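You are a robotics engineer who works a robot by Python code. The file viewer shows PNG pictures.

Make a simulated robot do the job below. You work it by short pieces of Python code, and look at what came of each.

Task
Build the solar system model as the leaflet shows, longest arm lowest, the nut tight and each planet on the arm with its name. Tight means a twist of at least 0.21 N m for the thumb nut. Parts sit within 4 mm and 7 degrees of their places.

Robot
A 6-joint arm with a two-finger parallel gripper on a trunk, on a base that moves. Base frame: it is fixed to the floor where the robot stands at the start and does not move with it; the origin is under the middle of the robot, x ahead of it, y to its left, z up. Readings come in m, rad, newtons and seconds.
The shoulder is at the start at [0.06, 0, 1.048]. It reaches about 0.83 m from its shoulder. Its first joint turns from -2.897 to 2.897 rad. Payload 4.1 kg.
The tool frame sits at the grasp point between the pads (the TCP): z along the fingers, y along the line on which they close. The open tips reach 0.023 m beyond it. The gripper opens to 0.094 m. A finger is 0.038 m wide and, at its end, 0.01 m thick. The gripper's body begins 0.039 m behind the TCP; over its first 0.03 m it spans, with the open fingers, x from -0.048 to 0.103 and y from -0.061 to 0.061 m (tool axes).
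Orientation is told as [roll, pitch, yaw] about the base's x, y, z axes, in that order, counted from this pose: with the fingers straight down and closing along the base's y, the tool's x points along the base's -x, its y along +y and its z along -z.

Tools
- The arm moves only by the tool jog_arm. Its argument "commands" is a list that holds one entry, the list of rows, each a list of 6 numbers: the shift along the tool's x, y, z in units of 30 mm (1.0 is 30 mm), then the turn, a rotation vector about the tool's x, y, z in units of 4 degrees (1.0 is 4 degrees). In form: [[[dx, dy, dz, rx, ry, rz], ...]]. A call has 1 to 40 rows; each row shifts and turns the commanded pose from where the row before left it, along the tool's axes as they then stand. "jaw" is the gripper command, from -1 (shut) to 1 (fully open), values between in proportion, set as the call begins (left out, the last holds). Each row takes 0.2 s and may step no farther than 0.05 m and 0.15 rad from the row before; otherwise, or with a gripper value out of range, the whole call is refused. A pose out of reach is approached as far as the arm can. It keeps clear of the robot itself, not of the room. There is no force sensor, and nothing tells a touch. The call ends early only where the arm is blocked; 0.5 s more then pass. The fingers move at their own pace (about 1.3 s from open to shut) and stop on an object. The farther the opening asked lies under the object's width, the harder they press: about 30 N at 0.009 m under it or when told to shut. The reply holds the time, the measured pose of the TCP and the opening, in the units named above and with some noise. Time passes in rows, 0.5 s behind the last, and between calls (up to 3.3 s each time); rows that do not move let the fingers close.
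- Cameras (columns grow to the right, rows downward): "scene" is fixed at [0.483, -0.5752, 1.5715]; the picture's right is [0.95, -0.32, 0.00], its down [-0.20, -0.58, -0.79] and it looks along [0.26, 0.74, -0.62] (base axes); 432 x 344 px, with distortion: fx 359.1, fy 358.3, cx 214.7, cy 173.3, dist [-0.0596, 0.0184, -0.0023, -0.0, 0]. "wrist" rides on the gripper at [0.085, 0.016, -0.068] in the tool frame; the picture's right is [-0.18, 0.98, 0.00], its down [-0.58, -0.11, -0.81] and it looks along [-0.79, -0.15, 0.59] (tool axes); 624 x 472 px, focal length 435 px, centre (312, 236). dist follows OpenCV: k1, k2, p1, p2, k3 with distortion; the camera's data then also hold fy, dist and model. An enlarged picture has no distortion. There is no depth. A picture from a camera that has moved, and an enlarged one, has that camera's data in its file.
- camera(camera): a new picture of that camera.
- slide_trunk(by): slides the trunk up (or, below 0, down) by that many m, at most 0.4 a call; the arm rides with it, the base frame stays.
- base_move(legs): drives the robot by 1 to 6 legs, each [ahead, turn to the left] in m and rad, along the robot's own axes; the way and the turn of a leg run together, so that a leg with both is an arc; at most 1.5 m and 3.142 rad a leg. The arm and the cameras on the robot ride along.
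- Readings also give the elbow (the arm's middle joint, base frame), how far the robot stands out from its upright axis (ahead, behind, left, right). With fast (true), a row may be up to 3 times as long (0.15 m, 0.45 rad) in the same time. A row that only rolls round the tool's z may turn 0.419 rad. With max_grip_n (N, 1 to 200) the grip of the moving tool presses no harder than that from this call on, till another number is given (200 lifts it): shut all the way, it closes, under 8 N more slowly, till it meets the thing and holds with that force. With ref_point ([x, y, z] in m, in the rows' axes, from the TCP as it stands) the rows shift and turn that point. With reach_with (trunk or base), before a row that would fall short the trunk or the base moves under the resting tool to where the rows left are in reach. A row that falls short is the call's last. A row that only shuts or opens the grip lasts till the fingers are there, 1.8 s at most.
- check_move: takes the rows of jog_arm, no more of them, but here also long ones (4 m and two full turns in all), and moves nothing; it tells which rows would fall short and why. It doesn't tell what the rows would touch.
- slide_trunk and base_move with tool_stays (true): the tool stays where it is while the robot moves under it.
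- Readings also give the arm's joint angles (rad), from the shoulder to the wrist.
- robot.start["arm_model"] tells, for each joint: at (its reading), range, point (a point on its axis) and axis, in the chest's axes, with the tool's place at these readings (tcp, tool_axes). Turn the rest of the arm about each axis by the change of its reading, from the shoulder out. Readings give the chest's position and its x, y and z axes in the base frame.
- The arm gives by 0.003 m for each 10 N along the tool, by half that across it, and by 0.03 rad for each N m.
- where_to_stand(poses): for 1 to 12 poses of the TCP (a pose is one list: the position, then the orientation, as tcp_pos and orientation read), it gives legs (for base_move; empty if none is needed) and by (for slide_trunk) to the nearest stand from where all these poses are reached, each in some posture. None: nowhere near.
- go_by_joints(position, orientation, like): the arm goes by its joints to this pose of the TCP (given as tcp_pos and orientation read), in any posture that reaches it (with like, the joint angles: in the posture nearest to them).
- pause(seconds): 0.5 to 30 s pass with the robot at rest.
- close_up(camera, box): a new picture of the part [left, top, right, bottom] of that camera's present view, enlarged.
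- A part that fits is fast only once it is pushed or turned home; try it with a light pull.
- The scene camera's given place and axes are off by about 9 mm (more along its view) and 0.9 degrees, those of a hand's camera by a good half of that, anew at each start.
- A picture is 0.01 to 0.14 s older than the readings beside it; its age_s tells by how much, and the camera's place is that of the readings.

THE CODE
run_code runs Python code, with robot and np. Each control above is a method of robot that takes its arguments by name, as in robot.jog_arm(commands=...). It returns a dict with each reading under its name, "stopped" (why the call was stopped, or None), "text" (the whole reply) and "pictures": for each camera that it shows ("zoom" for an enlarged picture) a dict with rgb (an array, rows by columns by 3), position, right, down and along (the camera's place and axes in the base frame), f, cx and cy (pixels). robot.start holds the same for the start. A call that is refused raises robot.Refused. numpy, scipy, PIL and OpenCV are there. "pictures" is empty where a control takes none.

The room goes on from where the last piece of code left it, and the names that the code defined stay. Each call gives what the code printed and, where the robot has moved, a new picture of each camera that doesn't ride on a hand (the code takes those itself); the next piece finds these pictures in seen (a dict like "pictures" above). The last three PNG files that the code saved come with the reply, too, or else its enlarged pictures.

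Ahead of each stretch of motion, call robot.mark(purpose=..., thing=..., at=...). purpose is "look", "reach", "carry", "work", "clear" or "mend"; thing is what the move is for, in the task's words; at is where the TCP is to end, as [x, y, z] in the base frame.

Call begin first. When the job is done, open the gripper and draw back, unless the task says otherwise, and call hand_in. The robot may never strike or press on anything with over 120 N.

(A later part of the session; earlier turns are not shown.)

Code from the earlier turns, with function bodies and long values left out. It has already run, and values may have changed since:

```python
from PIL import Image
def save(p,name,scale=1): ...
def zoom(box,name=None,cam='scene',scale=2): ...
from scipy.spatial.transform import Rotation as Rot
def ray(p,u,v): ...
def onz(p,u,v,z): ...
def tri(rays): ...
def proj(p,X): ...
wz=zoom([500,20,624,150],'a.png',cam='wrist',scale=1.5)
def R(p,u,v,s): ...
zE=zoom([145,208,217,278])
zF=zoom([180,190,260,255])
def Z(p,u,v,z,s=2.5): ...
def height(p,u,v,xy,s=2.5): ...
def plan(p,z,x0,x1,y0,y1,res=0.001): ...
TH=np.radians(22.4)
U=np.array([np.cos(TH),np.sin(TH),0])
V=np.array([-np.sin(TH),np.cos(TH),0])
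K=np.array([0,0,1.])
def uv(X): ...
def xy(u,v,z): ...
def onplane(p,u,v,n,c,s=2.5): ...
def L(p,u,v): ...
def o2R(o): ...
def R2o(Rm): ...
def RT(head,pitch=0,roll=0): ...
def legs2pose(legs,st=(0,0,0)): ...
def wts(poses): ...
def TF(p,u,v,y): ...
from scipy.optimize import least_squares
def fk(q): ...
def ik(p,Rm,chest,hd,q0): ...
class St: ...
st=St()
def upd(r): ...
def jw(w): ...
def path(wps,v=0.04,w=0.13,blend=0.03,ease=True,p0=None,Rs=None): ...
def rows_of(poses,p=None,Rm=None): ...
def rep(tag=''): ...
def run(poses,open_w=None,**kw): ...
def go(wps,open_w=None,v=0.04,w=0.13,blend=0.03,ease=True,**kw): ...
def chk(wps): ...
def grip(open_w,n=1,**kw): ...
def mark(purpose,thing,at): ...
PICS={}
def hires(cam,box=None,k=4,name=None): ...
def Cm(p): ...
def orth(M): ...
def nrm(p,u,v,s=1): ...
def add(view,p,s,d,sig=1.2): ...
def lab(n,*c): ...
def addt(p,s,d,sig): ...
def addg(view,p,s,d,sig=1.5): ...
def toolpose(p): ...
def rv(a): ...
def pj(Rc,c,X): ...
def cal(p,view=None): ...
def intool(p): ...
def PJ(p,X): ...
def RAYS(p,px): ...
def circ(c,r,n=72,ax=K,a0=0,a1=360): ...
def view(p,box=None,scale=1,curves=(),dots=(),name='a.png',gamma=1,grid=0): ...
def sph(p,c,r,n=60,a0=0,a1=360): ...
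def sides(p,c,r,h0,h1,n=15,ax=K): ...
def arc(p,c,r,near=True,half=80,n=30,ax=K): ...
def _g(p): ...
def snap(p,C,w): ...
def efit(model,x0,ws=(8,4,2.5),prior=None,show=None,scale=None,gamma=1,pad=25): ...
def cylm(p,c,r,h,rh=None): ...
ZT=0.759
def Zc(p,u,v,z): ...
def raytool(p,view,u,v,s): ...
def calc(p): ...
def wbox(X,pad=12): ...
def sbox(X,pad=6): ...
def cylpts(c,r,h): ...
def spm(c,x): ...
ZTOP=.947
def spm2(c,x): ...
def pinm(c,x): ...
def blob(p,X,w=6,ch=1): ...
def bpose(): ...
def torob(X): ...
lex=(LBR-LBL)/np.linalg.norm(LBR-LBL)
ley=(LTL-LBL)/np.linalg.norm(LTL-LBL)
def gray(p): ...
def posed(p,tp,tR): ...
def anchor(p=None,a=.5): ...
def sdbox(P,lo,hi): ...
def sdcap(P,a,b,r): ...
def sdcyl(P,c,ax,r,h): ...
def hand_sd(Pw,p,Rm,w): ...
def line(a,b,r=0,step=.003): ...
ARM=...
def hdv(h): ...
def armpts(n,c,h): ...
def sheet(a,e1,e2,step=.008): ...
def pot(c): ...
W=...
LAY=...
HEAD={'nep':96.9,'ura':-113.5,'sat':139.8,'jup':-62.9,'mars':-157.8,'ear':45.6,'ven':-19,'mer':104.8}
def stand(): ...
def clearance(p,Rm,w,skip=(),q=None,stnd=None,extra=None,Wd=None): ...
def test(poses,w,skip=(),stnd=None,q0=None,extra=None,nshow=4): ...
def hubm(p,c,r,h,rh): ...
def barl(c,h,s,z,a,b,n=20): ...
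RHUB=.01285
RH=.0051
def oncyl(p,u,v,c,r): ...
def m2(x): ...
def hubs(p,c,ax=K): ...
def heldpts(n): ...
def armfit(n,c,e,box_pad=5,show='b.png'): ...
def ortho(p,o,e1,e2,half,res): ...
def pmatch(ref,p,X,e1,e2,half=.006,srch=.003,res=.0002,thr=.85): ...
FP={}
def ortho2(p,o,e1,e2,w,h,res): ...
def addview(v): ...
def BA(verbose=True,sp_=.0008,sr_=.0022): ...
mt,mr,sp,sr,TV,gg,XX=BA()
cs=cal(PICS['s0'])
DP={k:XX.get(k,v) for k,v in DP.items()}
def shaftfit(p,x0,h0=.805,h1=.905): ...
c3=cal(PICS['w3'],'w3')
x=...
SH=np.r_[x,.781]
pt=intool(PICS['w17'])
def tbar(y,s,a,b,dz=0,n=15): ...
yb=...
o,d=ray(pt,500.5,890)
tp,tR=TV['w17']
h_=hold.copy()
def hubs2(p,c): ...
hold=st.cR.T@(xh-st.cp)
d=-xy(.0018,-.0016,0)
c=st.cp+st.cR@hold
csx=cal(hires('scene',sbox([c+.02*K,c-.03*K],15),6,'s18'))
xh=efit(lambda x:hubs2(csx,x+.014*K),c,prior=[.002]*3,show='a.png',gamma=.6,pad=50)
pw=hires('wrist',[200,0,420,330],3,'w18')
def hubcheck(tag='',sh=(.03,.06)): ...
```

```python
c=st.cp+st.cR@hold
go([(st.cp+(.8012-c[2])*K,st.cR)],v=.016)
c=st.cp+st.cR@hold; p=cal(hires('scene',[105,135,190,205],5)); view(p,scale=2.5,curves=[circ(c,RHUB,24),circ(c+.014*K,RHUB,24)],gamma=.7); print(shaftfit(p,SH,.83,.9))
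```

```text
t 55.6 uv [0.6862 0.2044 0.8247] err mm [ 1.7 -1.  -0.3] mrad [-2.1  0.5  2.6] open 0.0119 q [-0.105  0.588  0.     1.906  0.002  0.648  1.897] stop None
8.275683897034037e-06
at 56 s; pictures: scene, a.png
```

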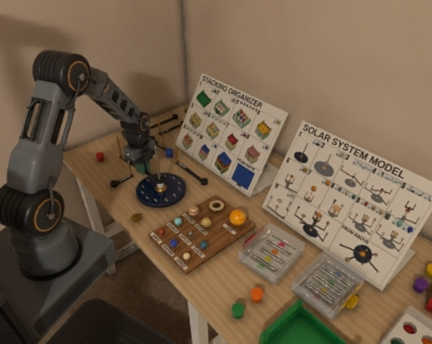

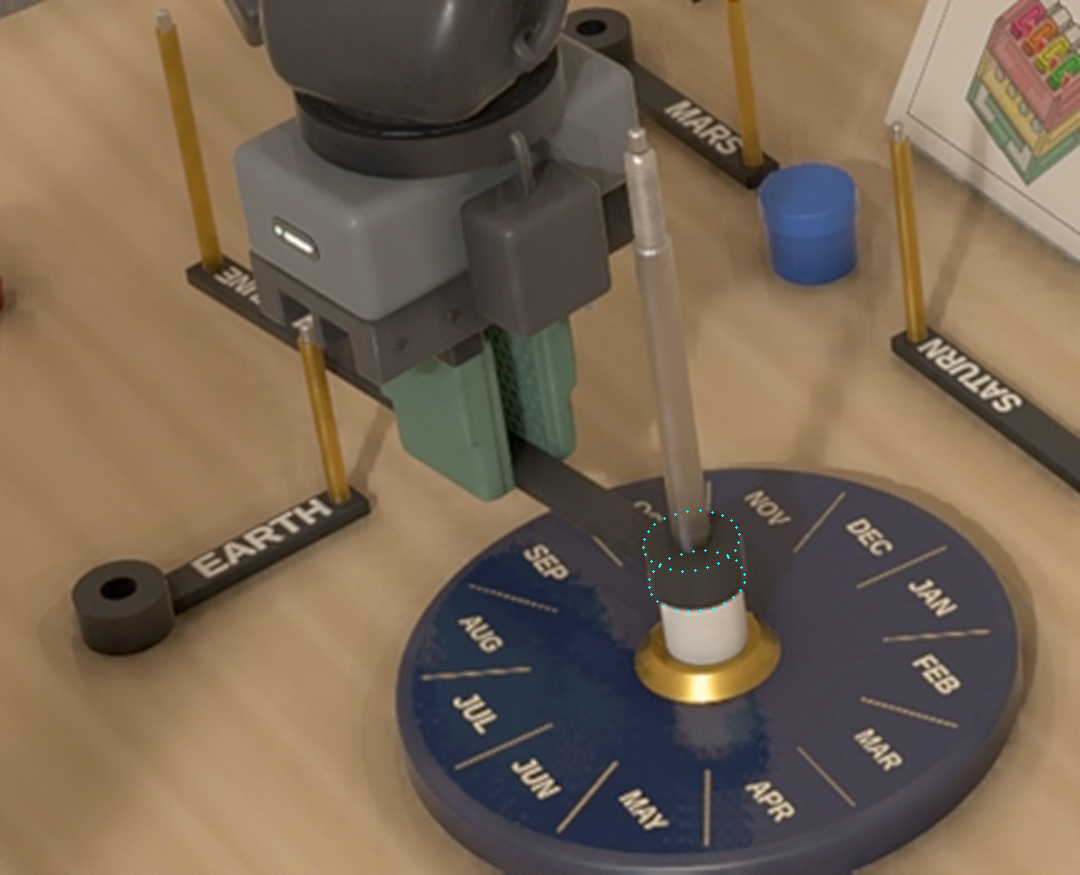

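```python
go([(st.cp-.0012*K,st.cR)])
hov=xy(.77,.33,.935)
mark('clear','Neptune arm',hov)
grip(.034)
W['nep']=armpts('nep',np.r_[SH[:2],.801],HEAD['nep'])
pp=path([(st.cp+.05*K+.003*V,st.cR),(st.cp+.10*K+.02*U+.03*V,RT(-72)),(hov,RT(-25))],blend=.02)
test(pp,.036,nshow=5)
```

```text
t 56.1 uv [0.686  0.2044 0.8243] err mm [ 1.5 -1.   0.5] mrad [ 2.1 -2.9  3.6] open 0.0119 q [-0.105  0.588  0.     1.908 -0.002  0.644  1.897] stop None
 t 56.8 uv [0.6853 0.2036 0.8229] err mm [ 0.9 -1.8 -0.9] mrad [-1.  -3.5 -5.4] open 0.0338 q [-0.105  0.588  0.     1.908 -0.003  0.644  1.908] stop None
n 11 ikerr 0.0000 qend [-0.24  0.78  0.    1.18  0.    1.18  1.02] min|q6| 0.69 q4 1.18..1.91 maxstep 0.11 [(17.0, 'nep', 'finger', 0), (31.1, 'ear', 'finger', 0), (35.7, 'shaft', 'box', 0), (45.1, 'disc', 'finger', 0), (100.0, 'mars', 'finger', 9)]
at 57 s; pictures: scene
```

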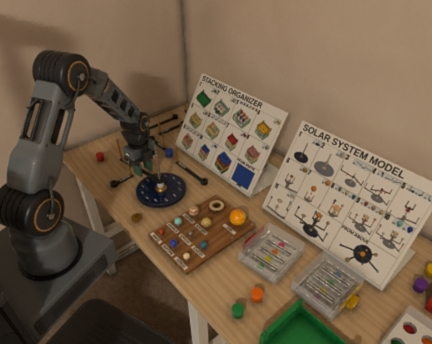

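```python
run(pp)
p=cal(hires('scene',[100,125,190,205],4,'s19')); c=np.r_[SH[:2],.801]; e=hdv(HEAD['nep'])
view(p,scale=2.4,curves=[circ(c,RHUB,24),circ(c+.014*K,RHUB,24),line(c+e*.2158,c+e*.2158+.0907*K,0,.01)[:,:3]],gamma=.7); print(shaftfit(p,SH,.83,.9))
pw=hires('wrist',[0,0,624,300],2,'w19'); save(pw,'b.png')
x,y,h=st.r['robot x, y, heading']
def endp(a): X,Y,H=legs2pose([[.015,a[0]],[a[1],0],[.02,a[2]]],(x,y,h)); return np.r_[uv([X,Y,0])[:2],H-TH]
s=least_squares(lambda a:endp(a)-[.325,.11,np.radians(25)],[.6,.1,-.5]); print(s.x,np.degrees(s.x))
```

```text
t 59.4 uv [0.7712 0.3291 0.9357] err mm [ 1.2 -0.9  0.7] mrad [-5.9  3.3 -0.6] open 0.0338 q [-0.236  0.789  0.     1.161  0.     1.197  1.018] stop None
-0.0001299950733131646
[ 0.652   0.1098 -0.5608] [ 37.3594   6.2938 -32.1291]
at 59 s; pictures: scene, a.png, b.png
```

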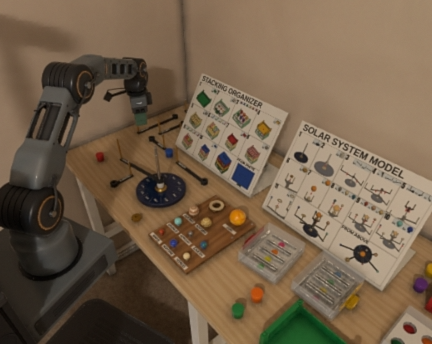

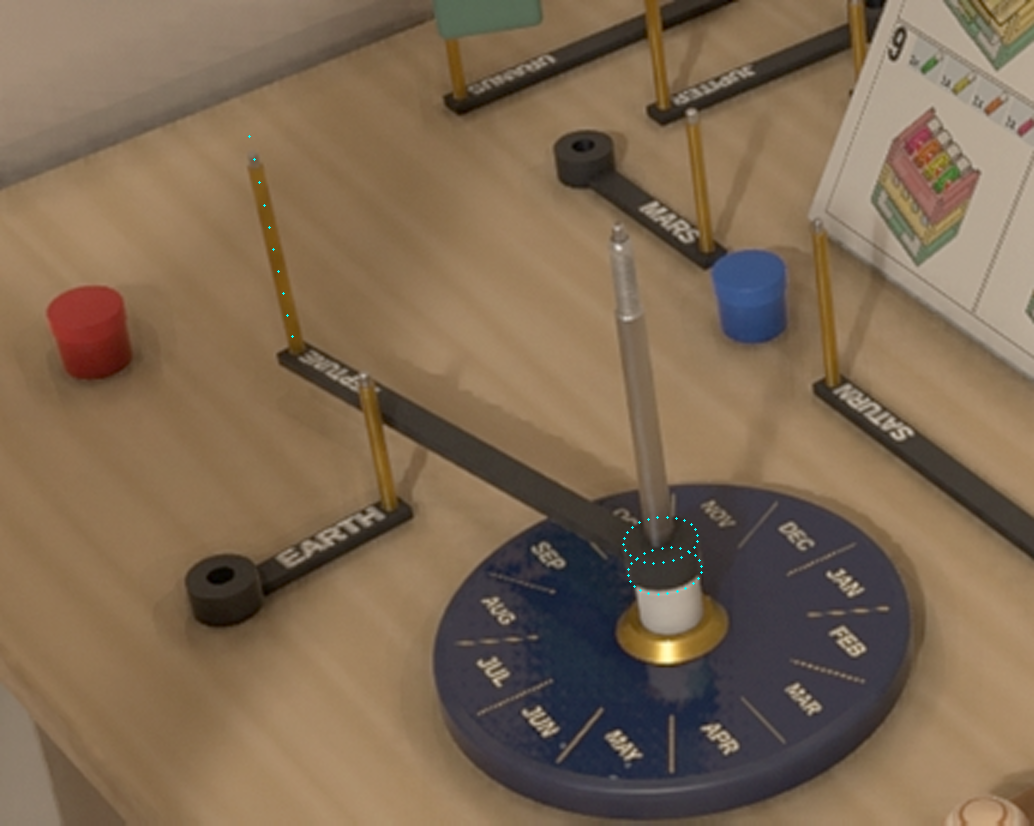

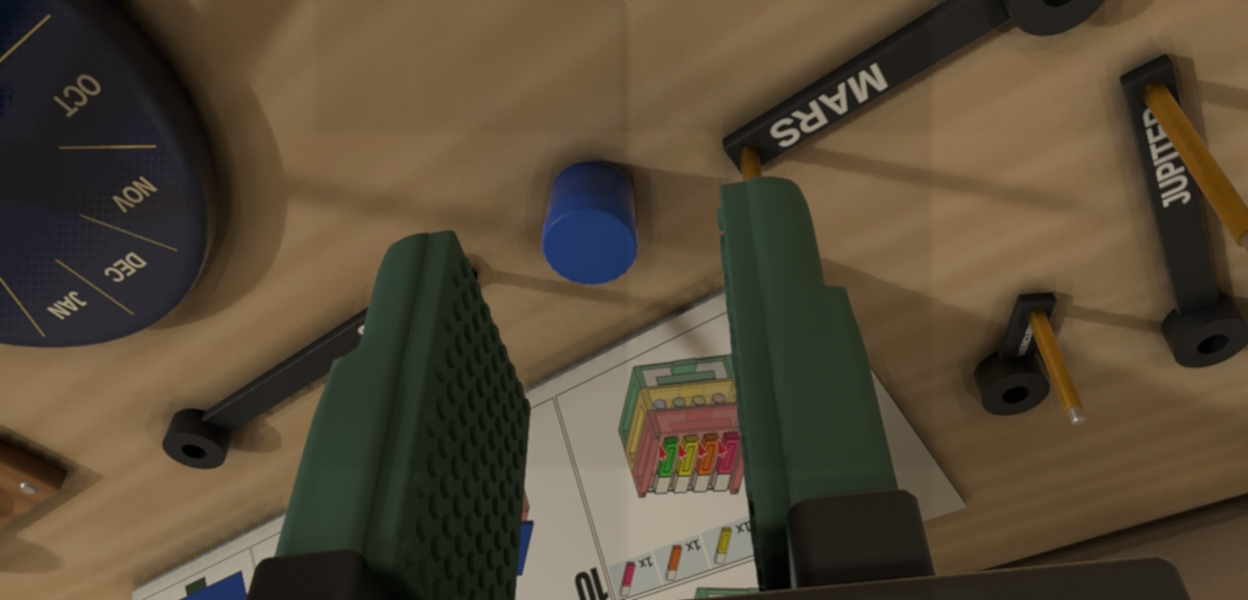

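```python
mark('reach','Uranus arm',xy(.8995,.495,.783))
r=robot.slide_trunk(by=0.02,tool_stays=True); upd(r)
r=robot.base_move(legs=[[.015,.652],[.1098,0],[.02,-.561]],tool_stays=True); upd(r); rep(); print(bpose(),r['chest position'],r['stopped'])
pw=hires('wrist',[0,0,624,300],2,'w20'); anchor(pw,1.); rep()
```

```text
t 73.8 uv [0.7714 0.3284 0.9361] err mm [ 1.4 -1.6  1.1] mrad [ 0.9 -3.  -2.6] open 0.0338 q [ 0.007  0.417  0.     1.843 -0.003  0.878  0.895] stop None
(array([0.3212, 0.1064]), np.float64(26.129525247580727)) [0.2539, 0.2212, 1.0283] None
 t 73.8 uv [0.7714 0.3284 0.9361] err mm [ 0.3 -0.3  0.5] mrad [-0.4 -0.   0.9] open 0.0338 q [ 0.007  0.417  0.     1.843 -0.003  0.878  0.895] stop None
at 74 s; pictures: scene, 339_zoom.png, 340_zoom.png, 341_zoom.png
```

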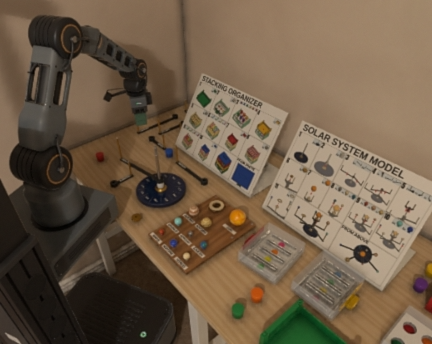

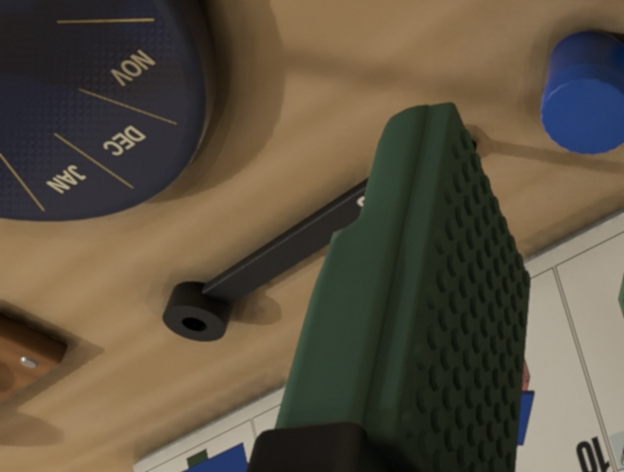

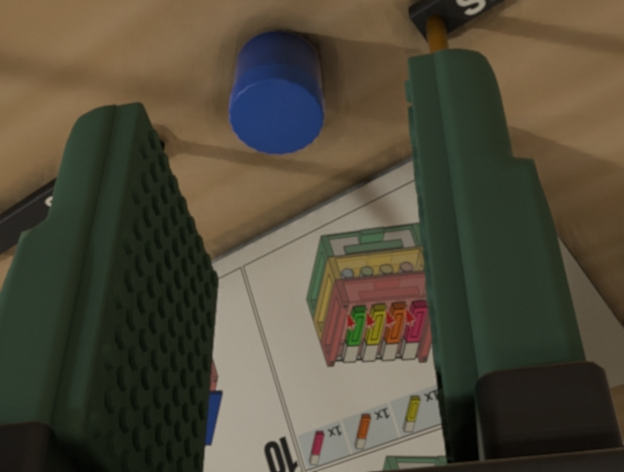

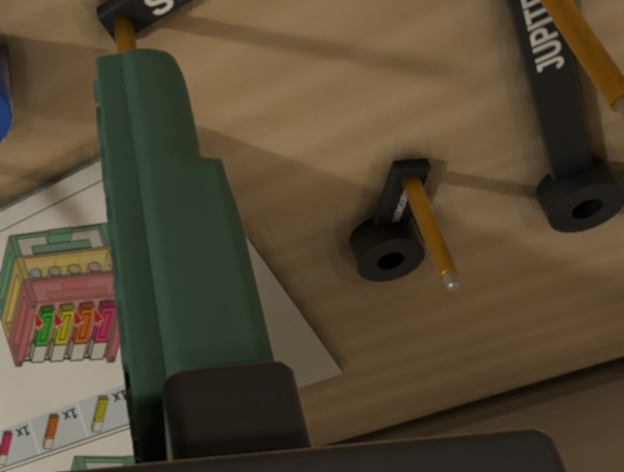

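```python
def armloc(n,hub0,tip0,p=None):
    p=p or cs
    x=efit(lambda x:hubs(p,np.r_[x,.7732]),hub0[:2],ws=(6,3,2)); hb=np.r_[x,ZT]
    y=efit(lambda y:[(p,s) for s in sides(p,hb+hdv(y[0])*y[1],.003,.012,ARM[n][1]-.012,20)]+[(p,arc(p,hb+hdv(y[0])*y[1]+.005*K,.003,True,60,12))],[LAY[n][1],ARM[n][0]],ws=(5,3,2),prior=[1,.001]); return hb,y
for n in('ura','sat','mars','ear'):
    hb,y=armloc(n,LAY[n][0],None); print(n,uv(hb),y)
c19=cal(PICS['w19'])
for k,a,z in [('mer hub',(1015,395),.7732),('mer post',(1038,316),.764),('jup hub',(1213,345),.7732),('jup post',(1153,91),.764),('sat hub',(194,452),.7732),('mars post',(750,153),.764)]: print(k,uv(onz(c19,*a,z)))
for n in('ura','sat','mars','ear'): print(n,uv(XX[n+'_tip']))
hb=armloc('ura',LAY['ura'][0],None)[0]; e=XX['ura_tip']-hb; hU=np.degrees(np.arctan2(e@V,e@U)); LU=np.linalg.norm(e[:2]); print(hU,LU)
RU=RT(hU-180); Pu=hb+hdv(hU)*(LU-.056)+.0233*K
pp=path([(xy(.86,.45,.90),RT(-6)),(Pu+.088*K,RU),(Pu+.07*K,RU)],blend=.015)
q=test(pp,.036); test(path([(Pu,RU)],p0=Pu+.07*K,Rs=RU,v=.02),.036,q0=q,nshow=6)
```

```text
ura [1.0335 0.4937 0.759 ] [179.1009   0.1908]
sat [0.8342 0.0534 0.759 ] [89.5088  0.1559]
mars [0.8527 0.4112 0.759 ] [-89.0237   0.0891]
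ear [0.5921 0.2547 0.759 ] [4.7987 0.0731]
mer hub [1.0051 0.3551 0.7732]
mer post [0.9768 0.3741 0.764 ]
jup hub [1.0196 0.4233 0.7732]
jup post [0.9046 0.4262 0.764 ]
sat hub [0.8342 0.0528 0.7732]
mars post [0.8534 0.3204 0.764 ]
ura [0.8428 0.496  0.8453]
sat [0.835  0.2095 0.8413]
mars [0.8533 0.3206 0.8317]
ear [0.6642 0.2586 0.8263]
179.29525765589142 0.19067014188677994
n 8 ikerr 0.0000 qend [-0.15  1.23  0.    0.65  0.    1.26  0.61] min|q6| 0.89 q4 0.65..1.78 maxstep 0.27 [(26.4, 'wall', 'drum', 7), (27.9, 'ura', 'finger', 4), (32.7, 'nut', 'plate', 0), (34.4, 'jup', 'finger', 5)]
n 6 ikerr 0.0000 qend [-0.15  1.37  0.    0.6   0.    1.18  0.61] min|q6| 1.18 q4 0.60..0.65 maxstep 0.03 [(10.8, 'ura', 'finger', 4), (19.6, 'jup', 'housing', 4), (26.4, 'wall', 'drum', 1), (32.7, 'nut', 'plate', 0), (42.5, 'mars', 'finger', 5), (85.0, 'mer', 'housing', 5)]
at 74 s; pictures: none, as the robot has not moved
```

```python
ARM['ura']=(.1907,.0863); ARM['sat']=(.156,.0823); ARM['mars']=(.091,.0727); ARM['ear']=(.0722,.0673); ARM['mer']=(.035,.057); ARM['jup']=(.115,.077)
LAY['mer']=(xy(1.005,.355,ZT),146); W['mer']=armpts('mer',*LAY['mer'])
run(pp,open_w=.036)
pw=hires('wrist',[130,0,620,310],3,'w21'); anchor(pw,.4); cw=calc(pw); save(pw,'a.png',.9)
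xw=efit(lambda x:hubm(cw,x,RHUB,.014,RH)+[(cw,arc(cw,x,RHUB,True,70))],hb+.014*K,ws=(10,5,2.5),show='b.png',gamma=.6); print('hub',uv(xw),uv(hb),efit.med)
```

```text
t 75.9 uv [0.9012 0.4946 0.8515] err mm [ 2.4 -0.7 -0.8] mrad [-2.8 -1.1 -0.7] open 0.0359 q [-0.138  1.236  0.     0.646 -0.002  1.264  0.613] stop None
hub [1.0315 0.4948 0.7743] [1.0335 0.4937 0.759 ] 0.17511544879624746
at 76 s; pictures: scene, a.png, b.png
```

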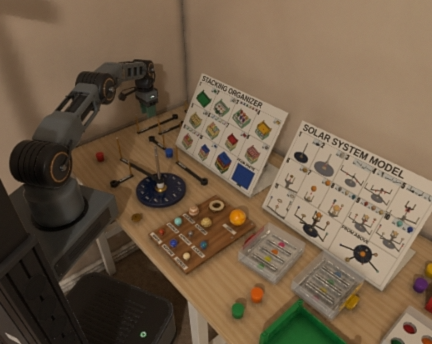

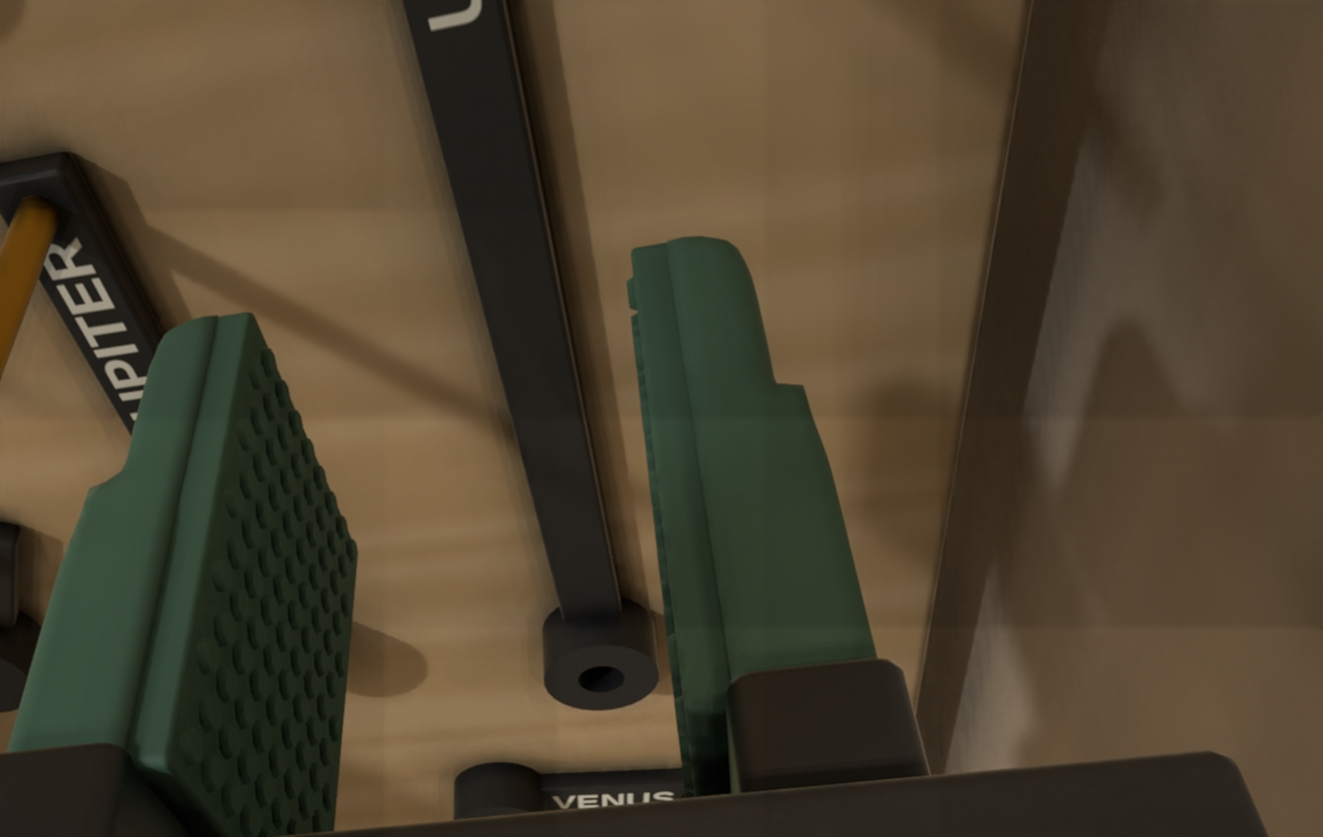

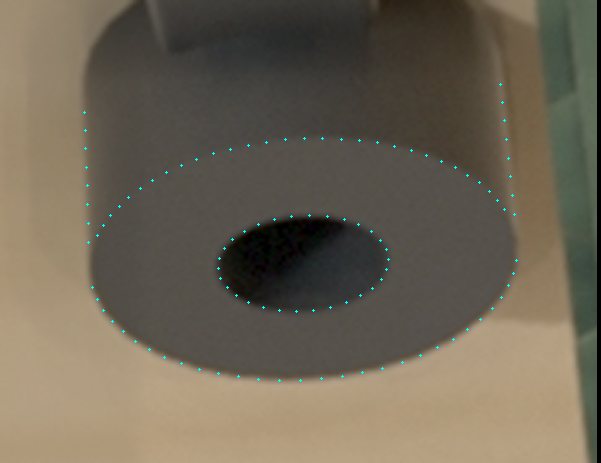

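```python
def barfit(cw,b0,h,a,b):
    return efit(lambda y:[(cw,barl(b0+np.cross(K,hdv(h))*y[1],y[0],s*y[2],z,a,b)) for s,z in ((1,.0047),(-1,.002))],[h,0,.0065],ws=(8,4,2))
hbw=onz(cw,*PJ(cw,xw)[0],.7735)-.014*K
y=barfit(cw,hbw,hU,.02,.13); print(uv(hbw),y)
RU=RT(y[0]-180); Pu=hbw+hdv(y[0])*(.1907-.056)+.0232*K; print(uv(Pu))
go([(Pu+.04*K,RU),(Pu,RU)],v=.018,blend=.01)
pw=hires('wrist',[130,0,460,330],3,'w22'); save(pw,'a.png',.9); print(uv(toolpose(pw)[0]))
ps=cal(hires('scene',[125,100,197,145],6,'s22')); view(ps,scale=2.5,name='b.png',gamma=.7,curves=[np.array([st.cp+st.cR@gg[11:14]]),np.array([st.cp+st.cR@[x_,-.0235,.023] for x_ in np.linspace(-.019,.019,8)])])
```

```text
[1.0327 0.4947 0.7595] [180.015   -0.0001   0.0065]
[0.898  0.4947 0.7827]
 t 77.4 uv [0.8972 0.4941 0.7827] err mm [-0.8 -0.6  0. ] mrad [ 0.   0.  -7.2] open 0.0358 q [-0.141  1.353  0.     0.627 -0.002  1.164  0.607] stop None
[0.8977 0.4953 0.7822]
at 77 s; pictures: scene, a.png, b.png
```

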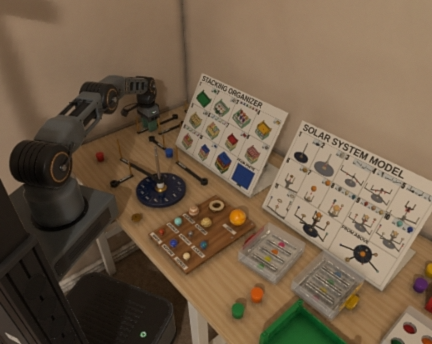

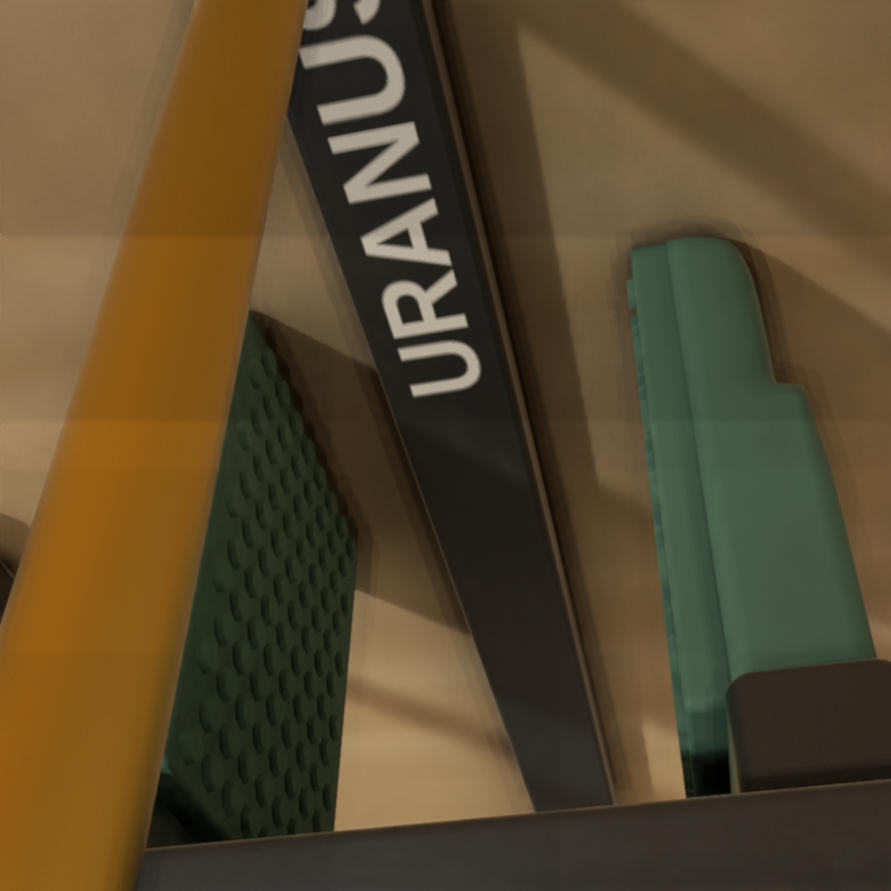

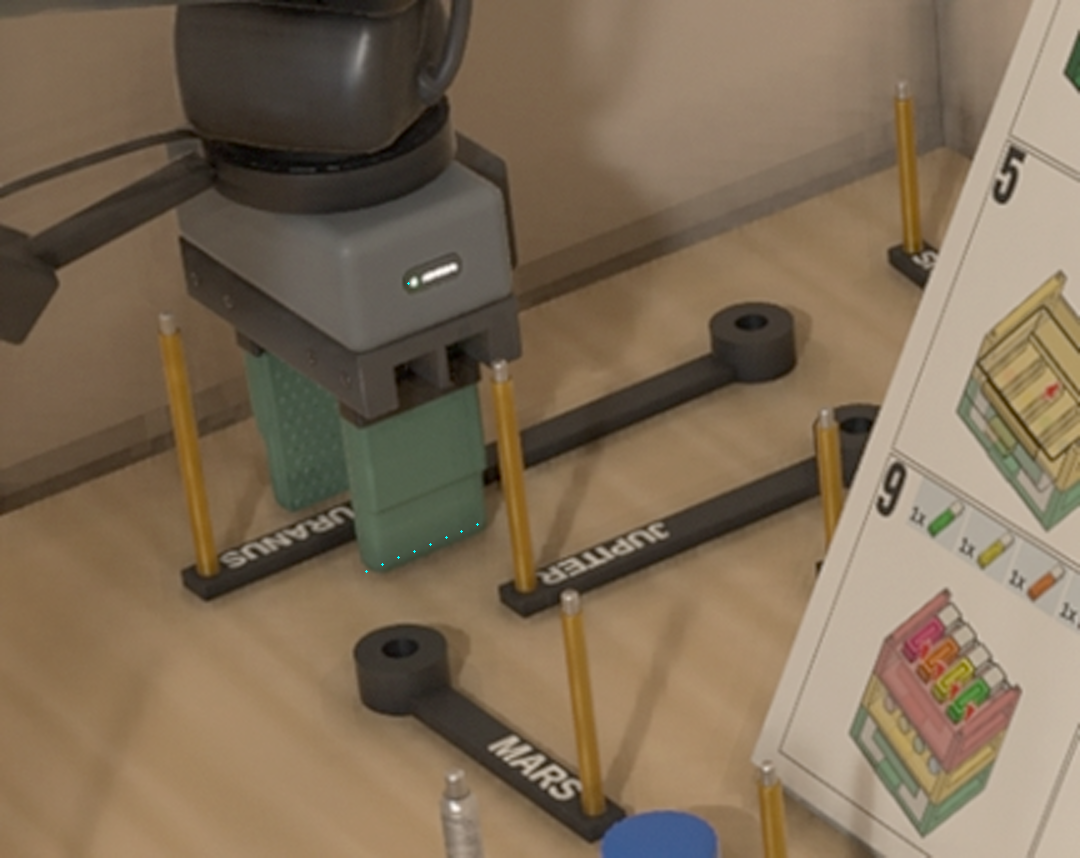

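```python
grip(0,max_grip_n=40)
pw=hires('wrist',[130,0,460,330],3,'w23'); save(pw,'a.png',.9); anchor(pw,.3)
def inhand(pw,L_,xp0,zb=.0232,show='b.png',far=(-.06,-.028)):
    pt=intool(pw); pt['up']=-K
    yp=efit(lambda y:[(pt,s) for s in sides(pt,np.array([y[0],y[1],zb]),y[2],.03,.062,20,-K)],[xp0,0,.003],ws=(30,12,4),prior=[1,1,.00002])
    yb=efit(lambda y:[(pt,tbar(np.r_[y[:2],zb-.0047],-y[2],.022,.032)),(pt,tbar(np.r_[y[:2],zb-.0047],y[3],.022,.045,.003)),(pt,tbar(np.r_[y[:2],zb-.0047],-y[2],*far))],[0,0,.0063,.0063],ws=(8,4,2),prior=[.0002,1,1,1],show=show,gamma=.7)
    print('post',yp,'bar',yb); hx=yp[0]-L_; return np.array([hx,yb[0]+yb[1]*hx,zb])
hold=inhand(pw,.1907,.056); print(hold)
ps=cal(hires('scene',[125,100,197,145],6,'s23')); x=efit(lambda x:hubs(ps,np.r_[x,.7732]),hb[:2]); print('scene hub in tool',st.cR.T@(np.r_[x,ZT]-st.cp))
```

```text
t 78.4 uv [0.8975 0.494  0.7827] err mm [-0.5 -0.7  0. ] mrad [ 1.3 -0.5 -1.2] open 0.0122 q [-0.141  1.353  0.     0.627  0.     1.161  0.602] stop None
post [0.057  0.0003 0.003 ] bar [0.     0.0019 0.0062 0.0063]
[-0.1337 -0.0003  0.0232]
scene hub in tool [-0.1354 -0.0006  0.0236]
at 78 s; pictures: scene, a.png, b.png
```

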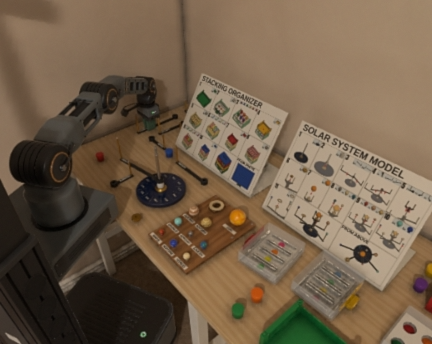

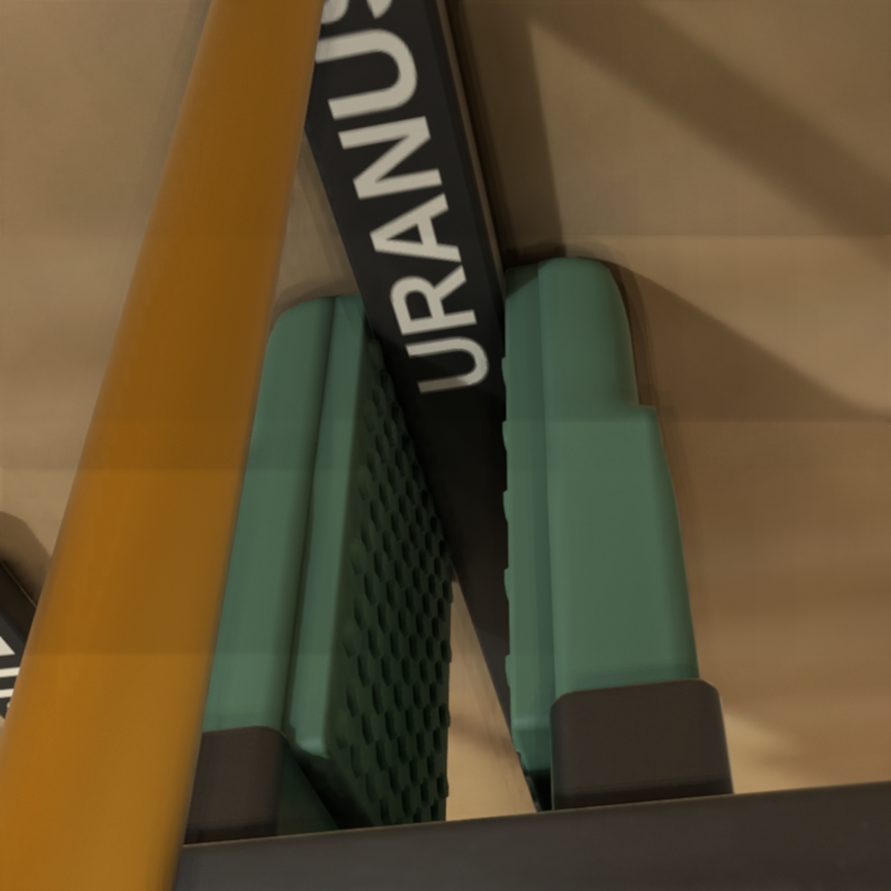

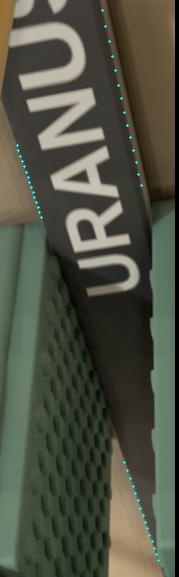

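```python
hold=np.array([-.1342,-.0003,.0233]); W['ura']=armpts('ura',st.cp+st.cR@hold,180); ex=heldpts('ura')
def over(H,z,pitch=0): Rm=RT(H,pitch); return np.r_[SH[:2],z]-Rm@hold,Rm
Pp,Rp=over(28,ZTOP+.007)
pp=path([(st.cp+.05*K-.004*U,st.cR),(xy(.80,.43,.92),RT(3)),(xy(.63,.15,.988),RT(20)),(Pp,Rp)],blend=.025)
q=test(pp[1:],.012,skip=('ura',),extra=ex,nshow=6)
pq=[over(28+38.5*min(1,t/.6),.89-.075*t) for t in np.linspace(0,1,8)]
test([over(28,.92)]+pq,.03,skip=('ura','shaft'),extra=ex,q0=q,nshow=6); print(chk(pp+[over(28,.92)]+pq))
ch,hd=stand(); C=Rot.from_euler('z',hd).as_matrix(); print('held vs plate',min(sdbox((p_+ex[:,:3]@R_.T-ch)@C,(-.12,-.11,-.24),(.18,.19,-.16)).min() for p_,R_ in pq))
```

```text
n 17 ikerr 0.0011 qend [ 0.82 -0.32  0.    2.57  0.    0.9  -0.85] min|q6| 0.85 q4 0.81..2.57 maxstep 0.25 [(7.5, 'shaft', 'held', 16), (30.9, 'nep', 'held', 6), (32.4, 'wall', 'drum', 0), (32.6, 'nut', 'plate', 0), (35.2, 'jup', 'finger', 1), (64.1, 'mars', 'finger', 0)]
n 9 ikerr 0.0200 qend [ 0.93  0.34  0.    2.4  -0.    0.4  -1.63] min|q6| 0.40 q4 2.40..2.57 maxstep 0.21 [(-0.0, 'nep', 'held', 8), (32.6, 'nut', 'plate', 0), (40.0, 'disc', 'held', 8), (117.5, 'ear', 'plate', 0), (129.1, 'sat', 'held', 8), (180.8, 'blue', 'held', 8)]
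would fall short: row 19, 20, 21, 22 (row 19: joint 3 at its end (1 is at the shoulder); short by 0.035 m and 0.0 rad; another posture of the arm reaches the last pose; with reach_with the robot looks for a place from which the rows are in reach)
held vs plate 0.054258024564304605
at 78 s; pictures: scene
```

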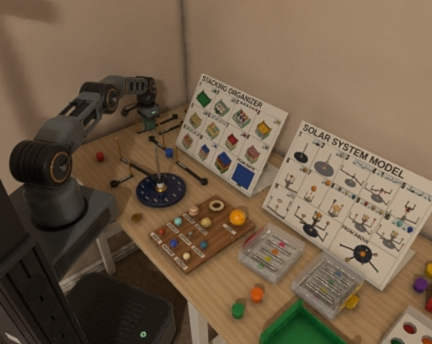

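```python
Pp,Rp=over(90.5,ZTOP+.007)
pp=path([(st.cp+.05*K-.004*U,st.cR),(xy(.80,.42,.92),RT(8)),(xy(.69,.14,.992),RT(48)),(Pp+.005*K-.01*U+.02*V,RT(82)),(Pp,Rp)],blend=.025)
q=test(pp[1:],.012,skip=('ura',),extra=ex,nshow=6)
pq=[over(90.5-24*min(1,t/.7),.89-.075*t) for t in np.linspace(0,1,8)]
test([over(90.5,.92)]+pq,.03,skip=('ura','shaft'),extra=ex,q0=q,nshow=6); t_=chk(pp+[over(90.5,.92)]+pq); print(t_)
DP.update({'dO%d'%k:np.r_[SH[:2],.7753]+hdv(-5+30*k)*.0765 for k in range(12)})
def localize(pw,pts_=None,verbose=True):
    "tool pose from dial and leaflet patches"
    c=calc(pw); X=[];A=[]
    for D,e1,e2 in((DP,U,V),({k:XX.get(k,v) for k,v in FP.items()},lex,ley)):
        for k,P in D.items():
            a=pmatch(cs,c,P,e1,e2,half=.006,srch=.005,thr=.8)
            if a is not None: X.append(P);A.append(a)
    X=np.array(X);A=np.array(A); tp,tR=toolpose(pw); p0=(tp+st.cp)/2; R0_=Rot.from_matrix([tR,st.cR,st.R]).mean().as_matrix()
    if len(X)<2: print('only',len(X)); return p0,R0_
    f=lambda x:np.r_[((PJ(posed(pw,p0+x[:3],rv(x[3:])@R0_),X)-A)/(pw['f']*.0008)).ravel(),x[:3]/.0012,x[3:]/.002]
    s=least_squares(f,np.zeros(6),x_scale=1e-3,loss='soft_l1'); tp,tR=p0+s.x[:3],rv(s.x[3:])@R0_
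    if verbose: print('localize n',len(X),'med',round(float(np.median(abs(s.fun[:-6]))),2),'vs commanded',uv(tp-st.cp)*1e3,Rot.from_matrix(tR@st.cR.T).as_rotvec()*1e3)
    return tp,tR
if 'every row' in t_:
    mark('carry','Uranus arm',over(66.5,.815)[0]); run(pp)
    pw=hires('wrist',[0,0,624,300],2,'w24'); save(pw,'b.png'); tp,tR=localize(pw); c=tp+tR@hold; print('hub by hand',uv(c-SH))
    csx=cal(hires('scene',sbox([c+.03*K,c-.04*K],15),6,'s24')); view(csx,scale=2.5,curves=[circ(c+.014*K,RHUB,24),circ(c,RHUB,24)],gamma=.7)
```

```text
n 20 ikerr 0.0000 qend [ 0.89  0.11  0.    2.13  0.    0.9  -2.01] min|q6| 0.88 q4 0.81..2.25 maxstep 0.24 [(7.4, 'shaft', 'held', 19), (32.4, 'jup', 'finger', 1), (32.6, 'nut', 'plate', 0), (32.6, 'wall', 'drum', 0), (44.9, 'nep', 'held', 6), (63.2, 'mars', 'finger', 0)]
n 9 ikerr 0.0000 qend [ 0.93  0.34  0.    2.4  -0.    0.4  -1.63] min|q6| 0.40 q4 2.16..2.40 maxstep 0.09 [(-0.0, 'nep', 'held', 8), (32.6, 'nut', 'plate', 0), (40.0, 'disc', 'held', 8), (117.5, 'ear', 'plate', 0), (129.1, 'sat', 'held', 8), (180.8, 'blue', 'held', 8)]
every row is in reach
 t 82.9 uv [ 0.6977 -0.0151  0.9758] err mm [-0.4  0.8 -1.5] mrad [ 1.7 -1.5 -1.5] open 0.0122 q [ 0.894  0.112  0.     2.128  0.002  0.902 -2.014] stop None
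localize n 25 med 0.26 vs commanded [ 0.8531  0.8991 -0.4011] [-0.0125  0.9398 -1.2017]
hub by hand [0.001  0.0009 0.1726]
at 83 s; pictures: scene, b.png, a.png
```

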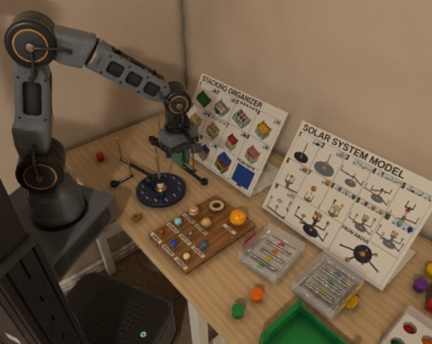

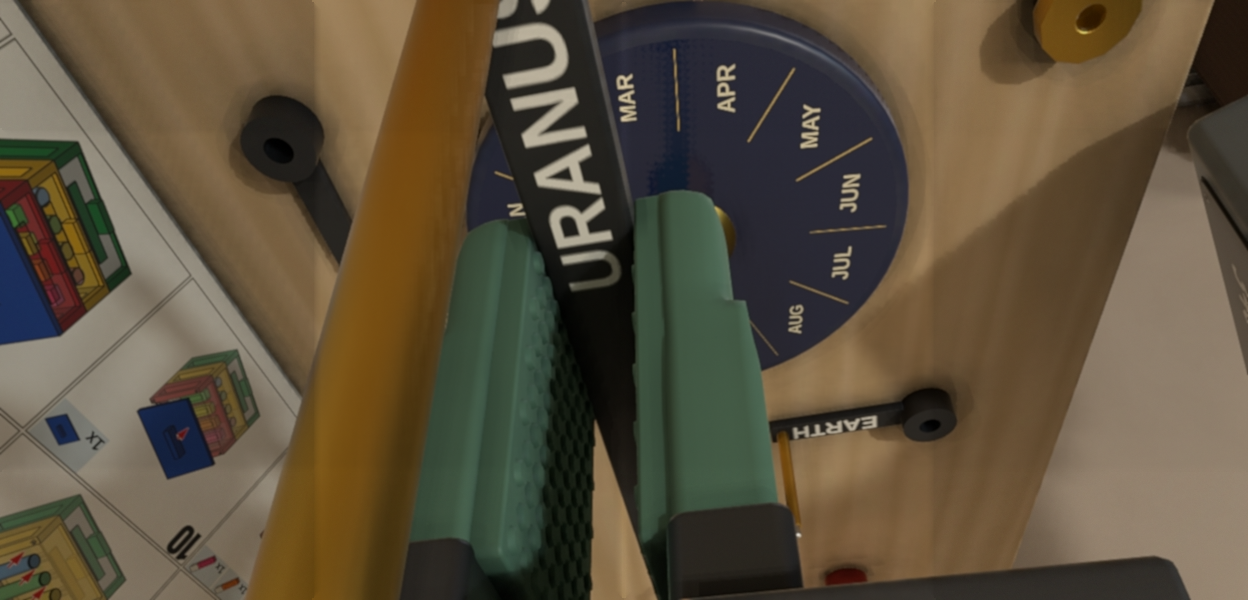

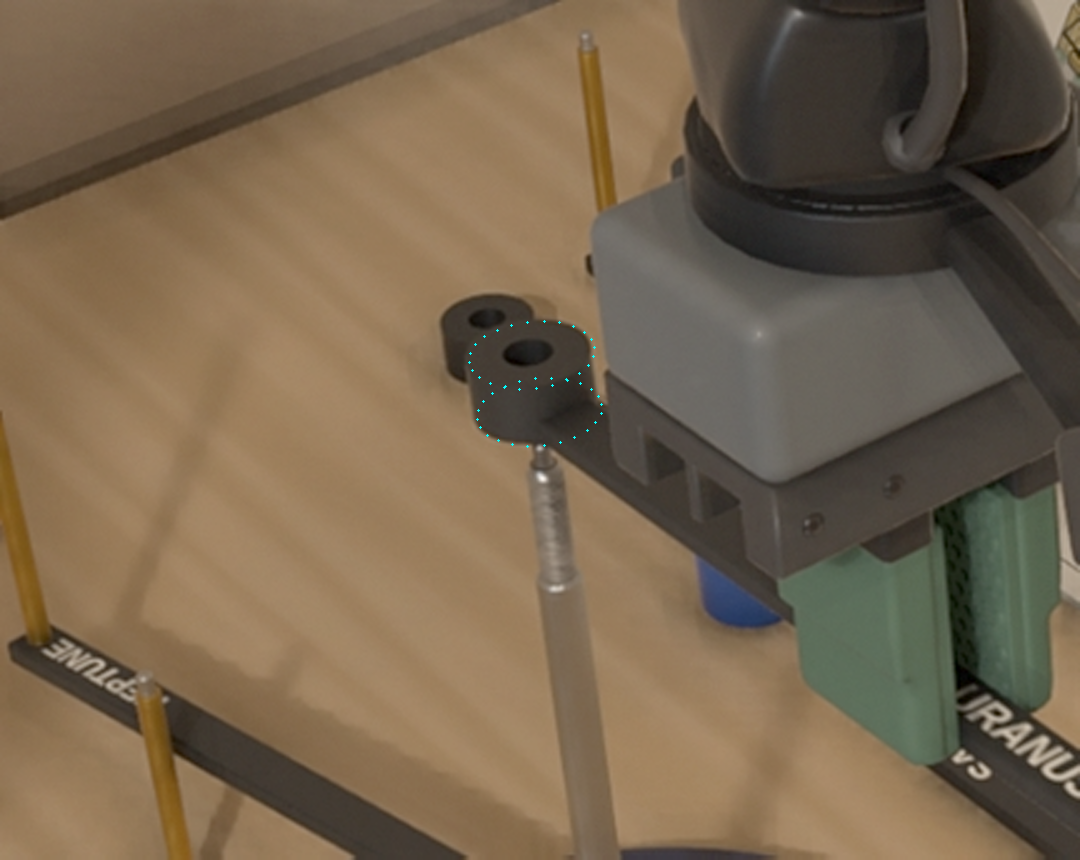

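```python
def hubfit(p,c,prior=(.001,.001,.001),show='a.png'):
    x=efit(lambda x:[(p,circ(x+.014*K,.005,30)),(p,arc(p,x+.014*K,RHUB,False,85,30))],c,ws=(5,3,2),prior=prior,show=show,gamma=.6); return x
xh=hubfit(csx,c); print('hub by scene',uv(xh-SH),'shaft',shaftfit(csx,SH,.89,.905))
st.cp,st.cR=tp,tR; hold=st.cR.T@(xh-st.cp); print(hold)
P1,R1=over(90.5,.95); P2,_=over(90.5,.918)
go([(P1,R1),(P2,R1)],v=.012,blend=.002)
c=st.cp+st.cR@hold; csx=cal(hires('scene',sbox([c+.03*K,c-.03*K],15),6)); xh=hubfit(csx,c,show='b.png'); print('hub by scene',uv(xh-SH),'lateral',(xh-SH)@hdv(-30))
```

```text
hub by scene [0.0003 0.0013 0.1733] shaft -0.0002342660912131858
[-0.1346  0.0004  0.0227]
 t 84.2 uv [ 0.6987 -0.0167  0.9417] err mm [-0.1 -0.4  1. ] mrad [ 0.8 -1.8 -2.5] open 0.0122 q [ 0.895  0.183  0.     2.162  0.002  0.794 -2.014] stop None
hub by scene [ 0.0008 -0.0004  0.1369] lateral 0.0009233279781142815
at 84 s; pictures: scene, a.png, b.png
```

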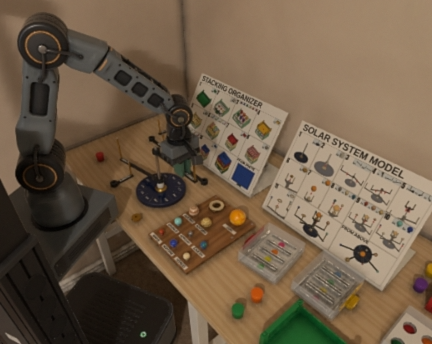

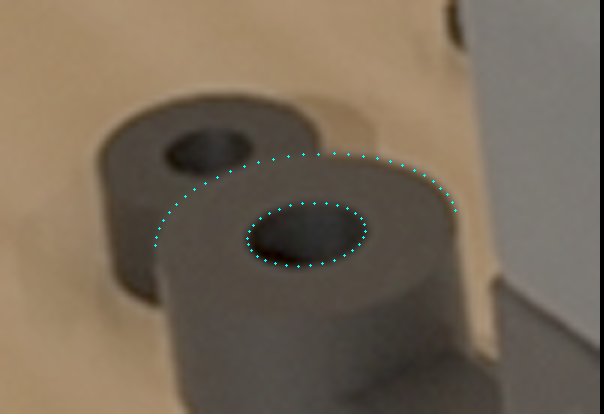

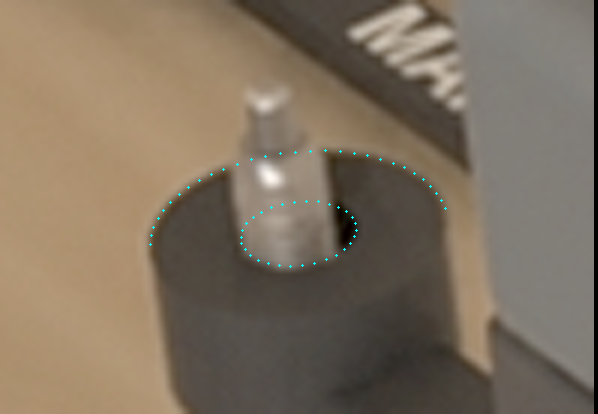

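```python
d=-.0011*hdv(-30)
go([(st.cp+d-.004*K,st.cR),(st.cp+d-.028*K,st.cR)],v=.008,blend=.002)
hold=st.cR.T@(np.r_[SH[:2],.890]-st.cp); print(hold)
def hubcheck(tag='',show='a.png'):
    c=st.cp+st.cR@hold; p=cal(hires('scene',sbox([c+.05*K,c-.03*K],12),6))
    view(p,scale=2.5,curves=[circ(c,RHUB,24),circ(c+.014*K,RHUB,24)],gamma=.7,name=show); print('shaft moved',round(shaftfit(p,SH,max(c[2]+.024,.895),max(.908,c[2]+.026))*1e3,2) if c[2]<.88 else round(shaftfit(p,SH,c[2]-.035,c[2]-.02)*1e3,2)); return p
p=hubcheck()
```

```text
t 85.7 uv [ 0.6965 -0.0166  0.9132] err mm [-1.3 -0.8  0.5] mrad [ 2.5 -3.3 -1.5] open 0.0121 q [ 0.897  0.241  0.     2.19   0.003  0.707 -2.019] stop None
[-0.1341 -0.0006  0.0227]
shaft moved 0.01
at 86 s; pictures: scene, a.png
```

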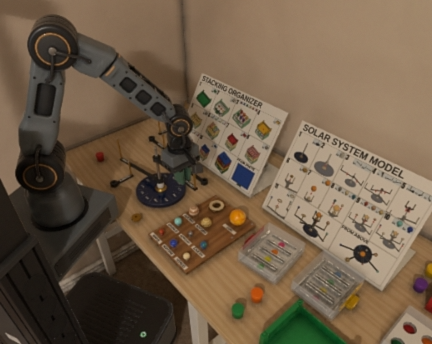

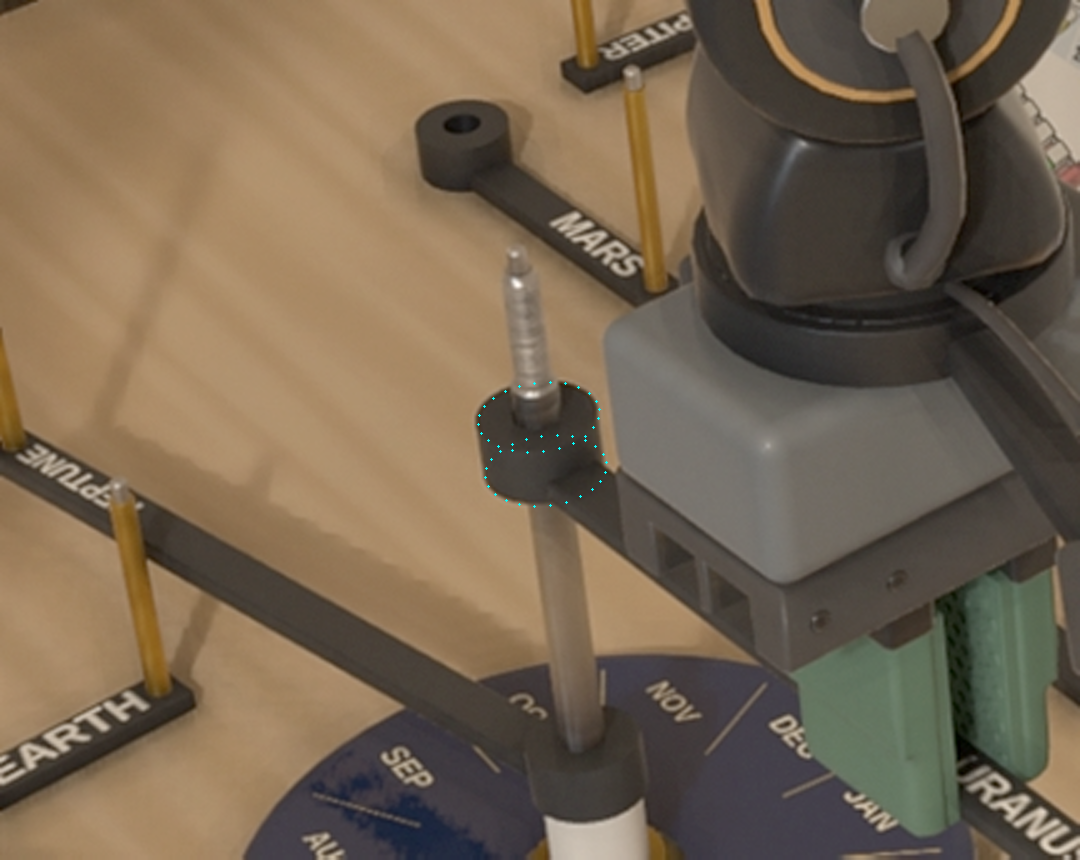

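```python
c2=cal(PICS['w2'],'w2'); cE=cal(zE); cF=cal(zF); cwz=cal(dict(wz),'w0')
PL0={'mars':((650,781),(748,481),.0085),'nep':((720,846),(533,511),.0115),'ura':((747,718),(773,593),.012),'mer':((820,790),(591,596),.0075),'jup':((840,657),(792,679),.017),'sat':((913,722),(632,684),.014),'ven':((797,923),None,.01),'ear':((897,857),None,.0105),'sun':((1097,696),None,.025)}
PL={}; ims=[]
for n,(a,b,r_) in PL0.items():
    if b: X,e=tri([ray(cs,*a),R(c2,*b,.8)])
    elif n!='sun': X,e=tri([ray(cs,*a),R(cwz,*({'ven':(628,337),'ear':(677,565)}[n]),1.5)])
    else: X=onz(cs,*a,.7715+.006+.025)
    half=65 if n=='sat' else 125
    if b: x=efit(lambda x:[(cs,sph(cs,x[:3],x[3],40,-half,half)),(c2,sph(c2,x[:3],x[3],40,-half,half))],[*X,r_],ws=(7,4,2),show=True,scale=2.2,pad=14)
    else: x=efit(lambda x:[(cs,sph(cs,x[:3],x[3],40,-half,half))],[*X,r_],ws=(7,4,2),prior=[.01,.01,.0001,1],show=True,scale=2.2,pad=14)
    PL[n]=x; print(n,uv(x[:3]),'r %.4f'%x[3],'bottom gap %.4f'%(x[2]-x[3]-.7714),round(efit.med,2)); ims.append(efit.im)
h=max(i.shape[0] for i in ims); w=max(i.shape[1] for i in ims); ims=[np.pad(i,((0,h-i.shape[0]),(0,w-i.shape[1]),(0,0))) for i in ims]
Image.fromarray(np.vstack([np.hstack(ims[i:i+3]) for i in(0,3,6)])).save('a.png')
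```

```text
mars [ 0.5804 -0.0558  0.7832] r 0.0073 bottom gap 0.0045 0.47
nep [ 0.58   -0.1157  0.7858] r 0.0104 bottom gap 0.0041 0.39
ura [ 0.6405 -0.0562  0.7864] r 0.0110 bottom gap 0.0039 0.15
mer [ 0.64   -0.1162  0.7825] r 0.0069 bottom gap 0.0043 0.22
jup [ 0.7006 -0.0566  0.7914] r 0.0160 bottom gap 0.0040 0.29
code26:4: RuntimeWarning: invalid value encountered in sqrt
  a=np.radians(np.linspace(a0,a1,n,endpoint=(a1-a0)<360)); return np.array(c)-d*r*r/D+r*np.sqrt(1-r*r/D/D)*(np.outer(np.cos(a),e1)+np.outer(np.sin(a),e2))
sat [ 0.7001 -0.1167  0.7888] r 0.0127 bottom gap 0.0047 0.18
ven [ 0.5794 -0.1759  0.7845] r 0.0089 bottom gap 0.0041 0.08
ear [ 0.6397 -0.1763  0.7845] r 0.0095 bottom gap 0.0035 0.08
sun [ 0.7725 -0.1747  0.8025] r 0.0239 bottom gap 0.0072 0.1
at 86 s; pictures: a.png
```

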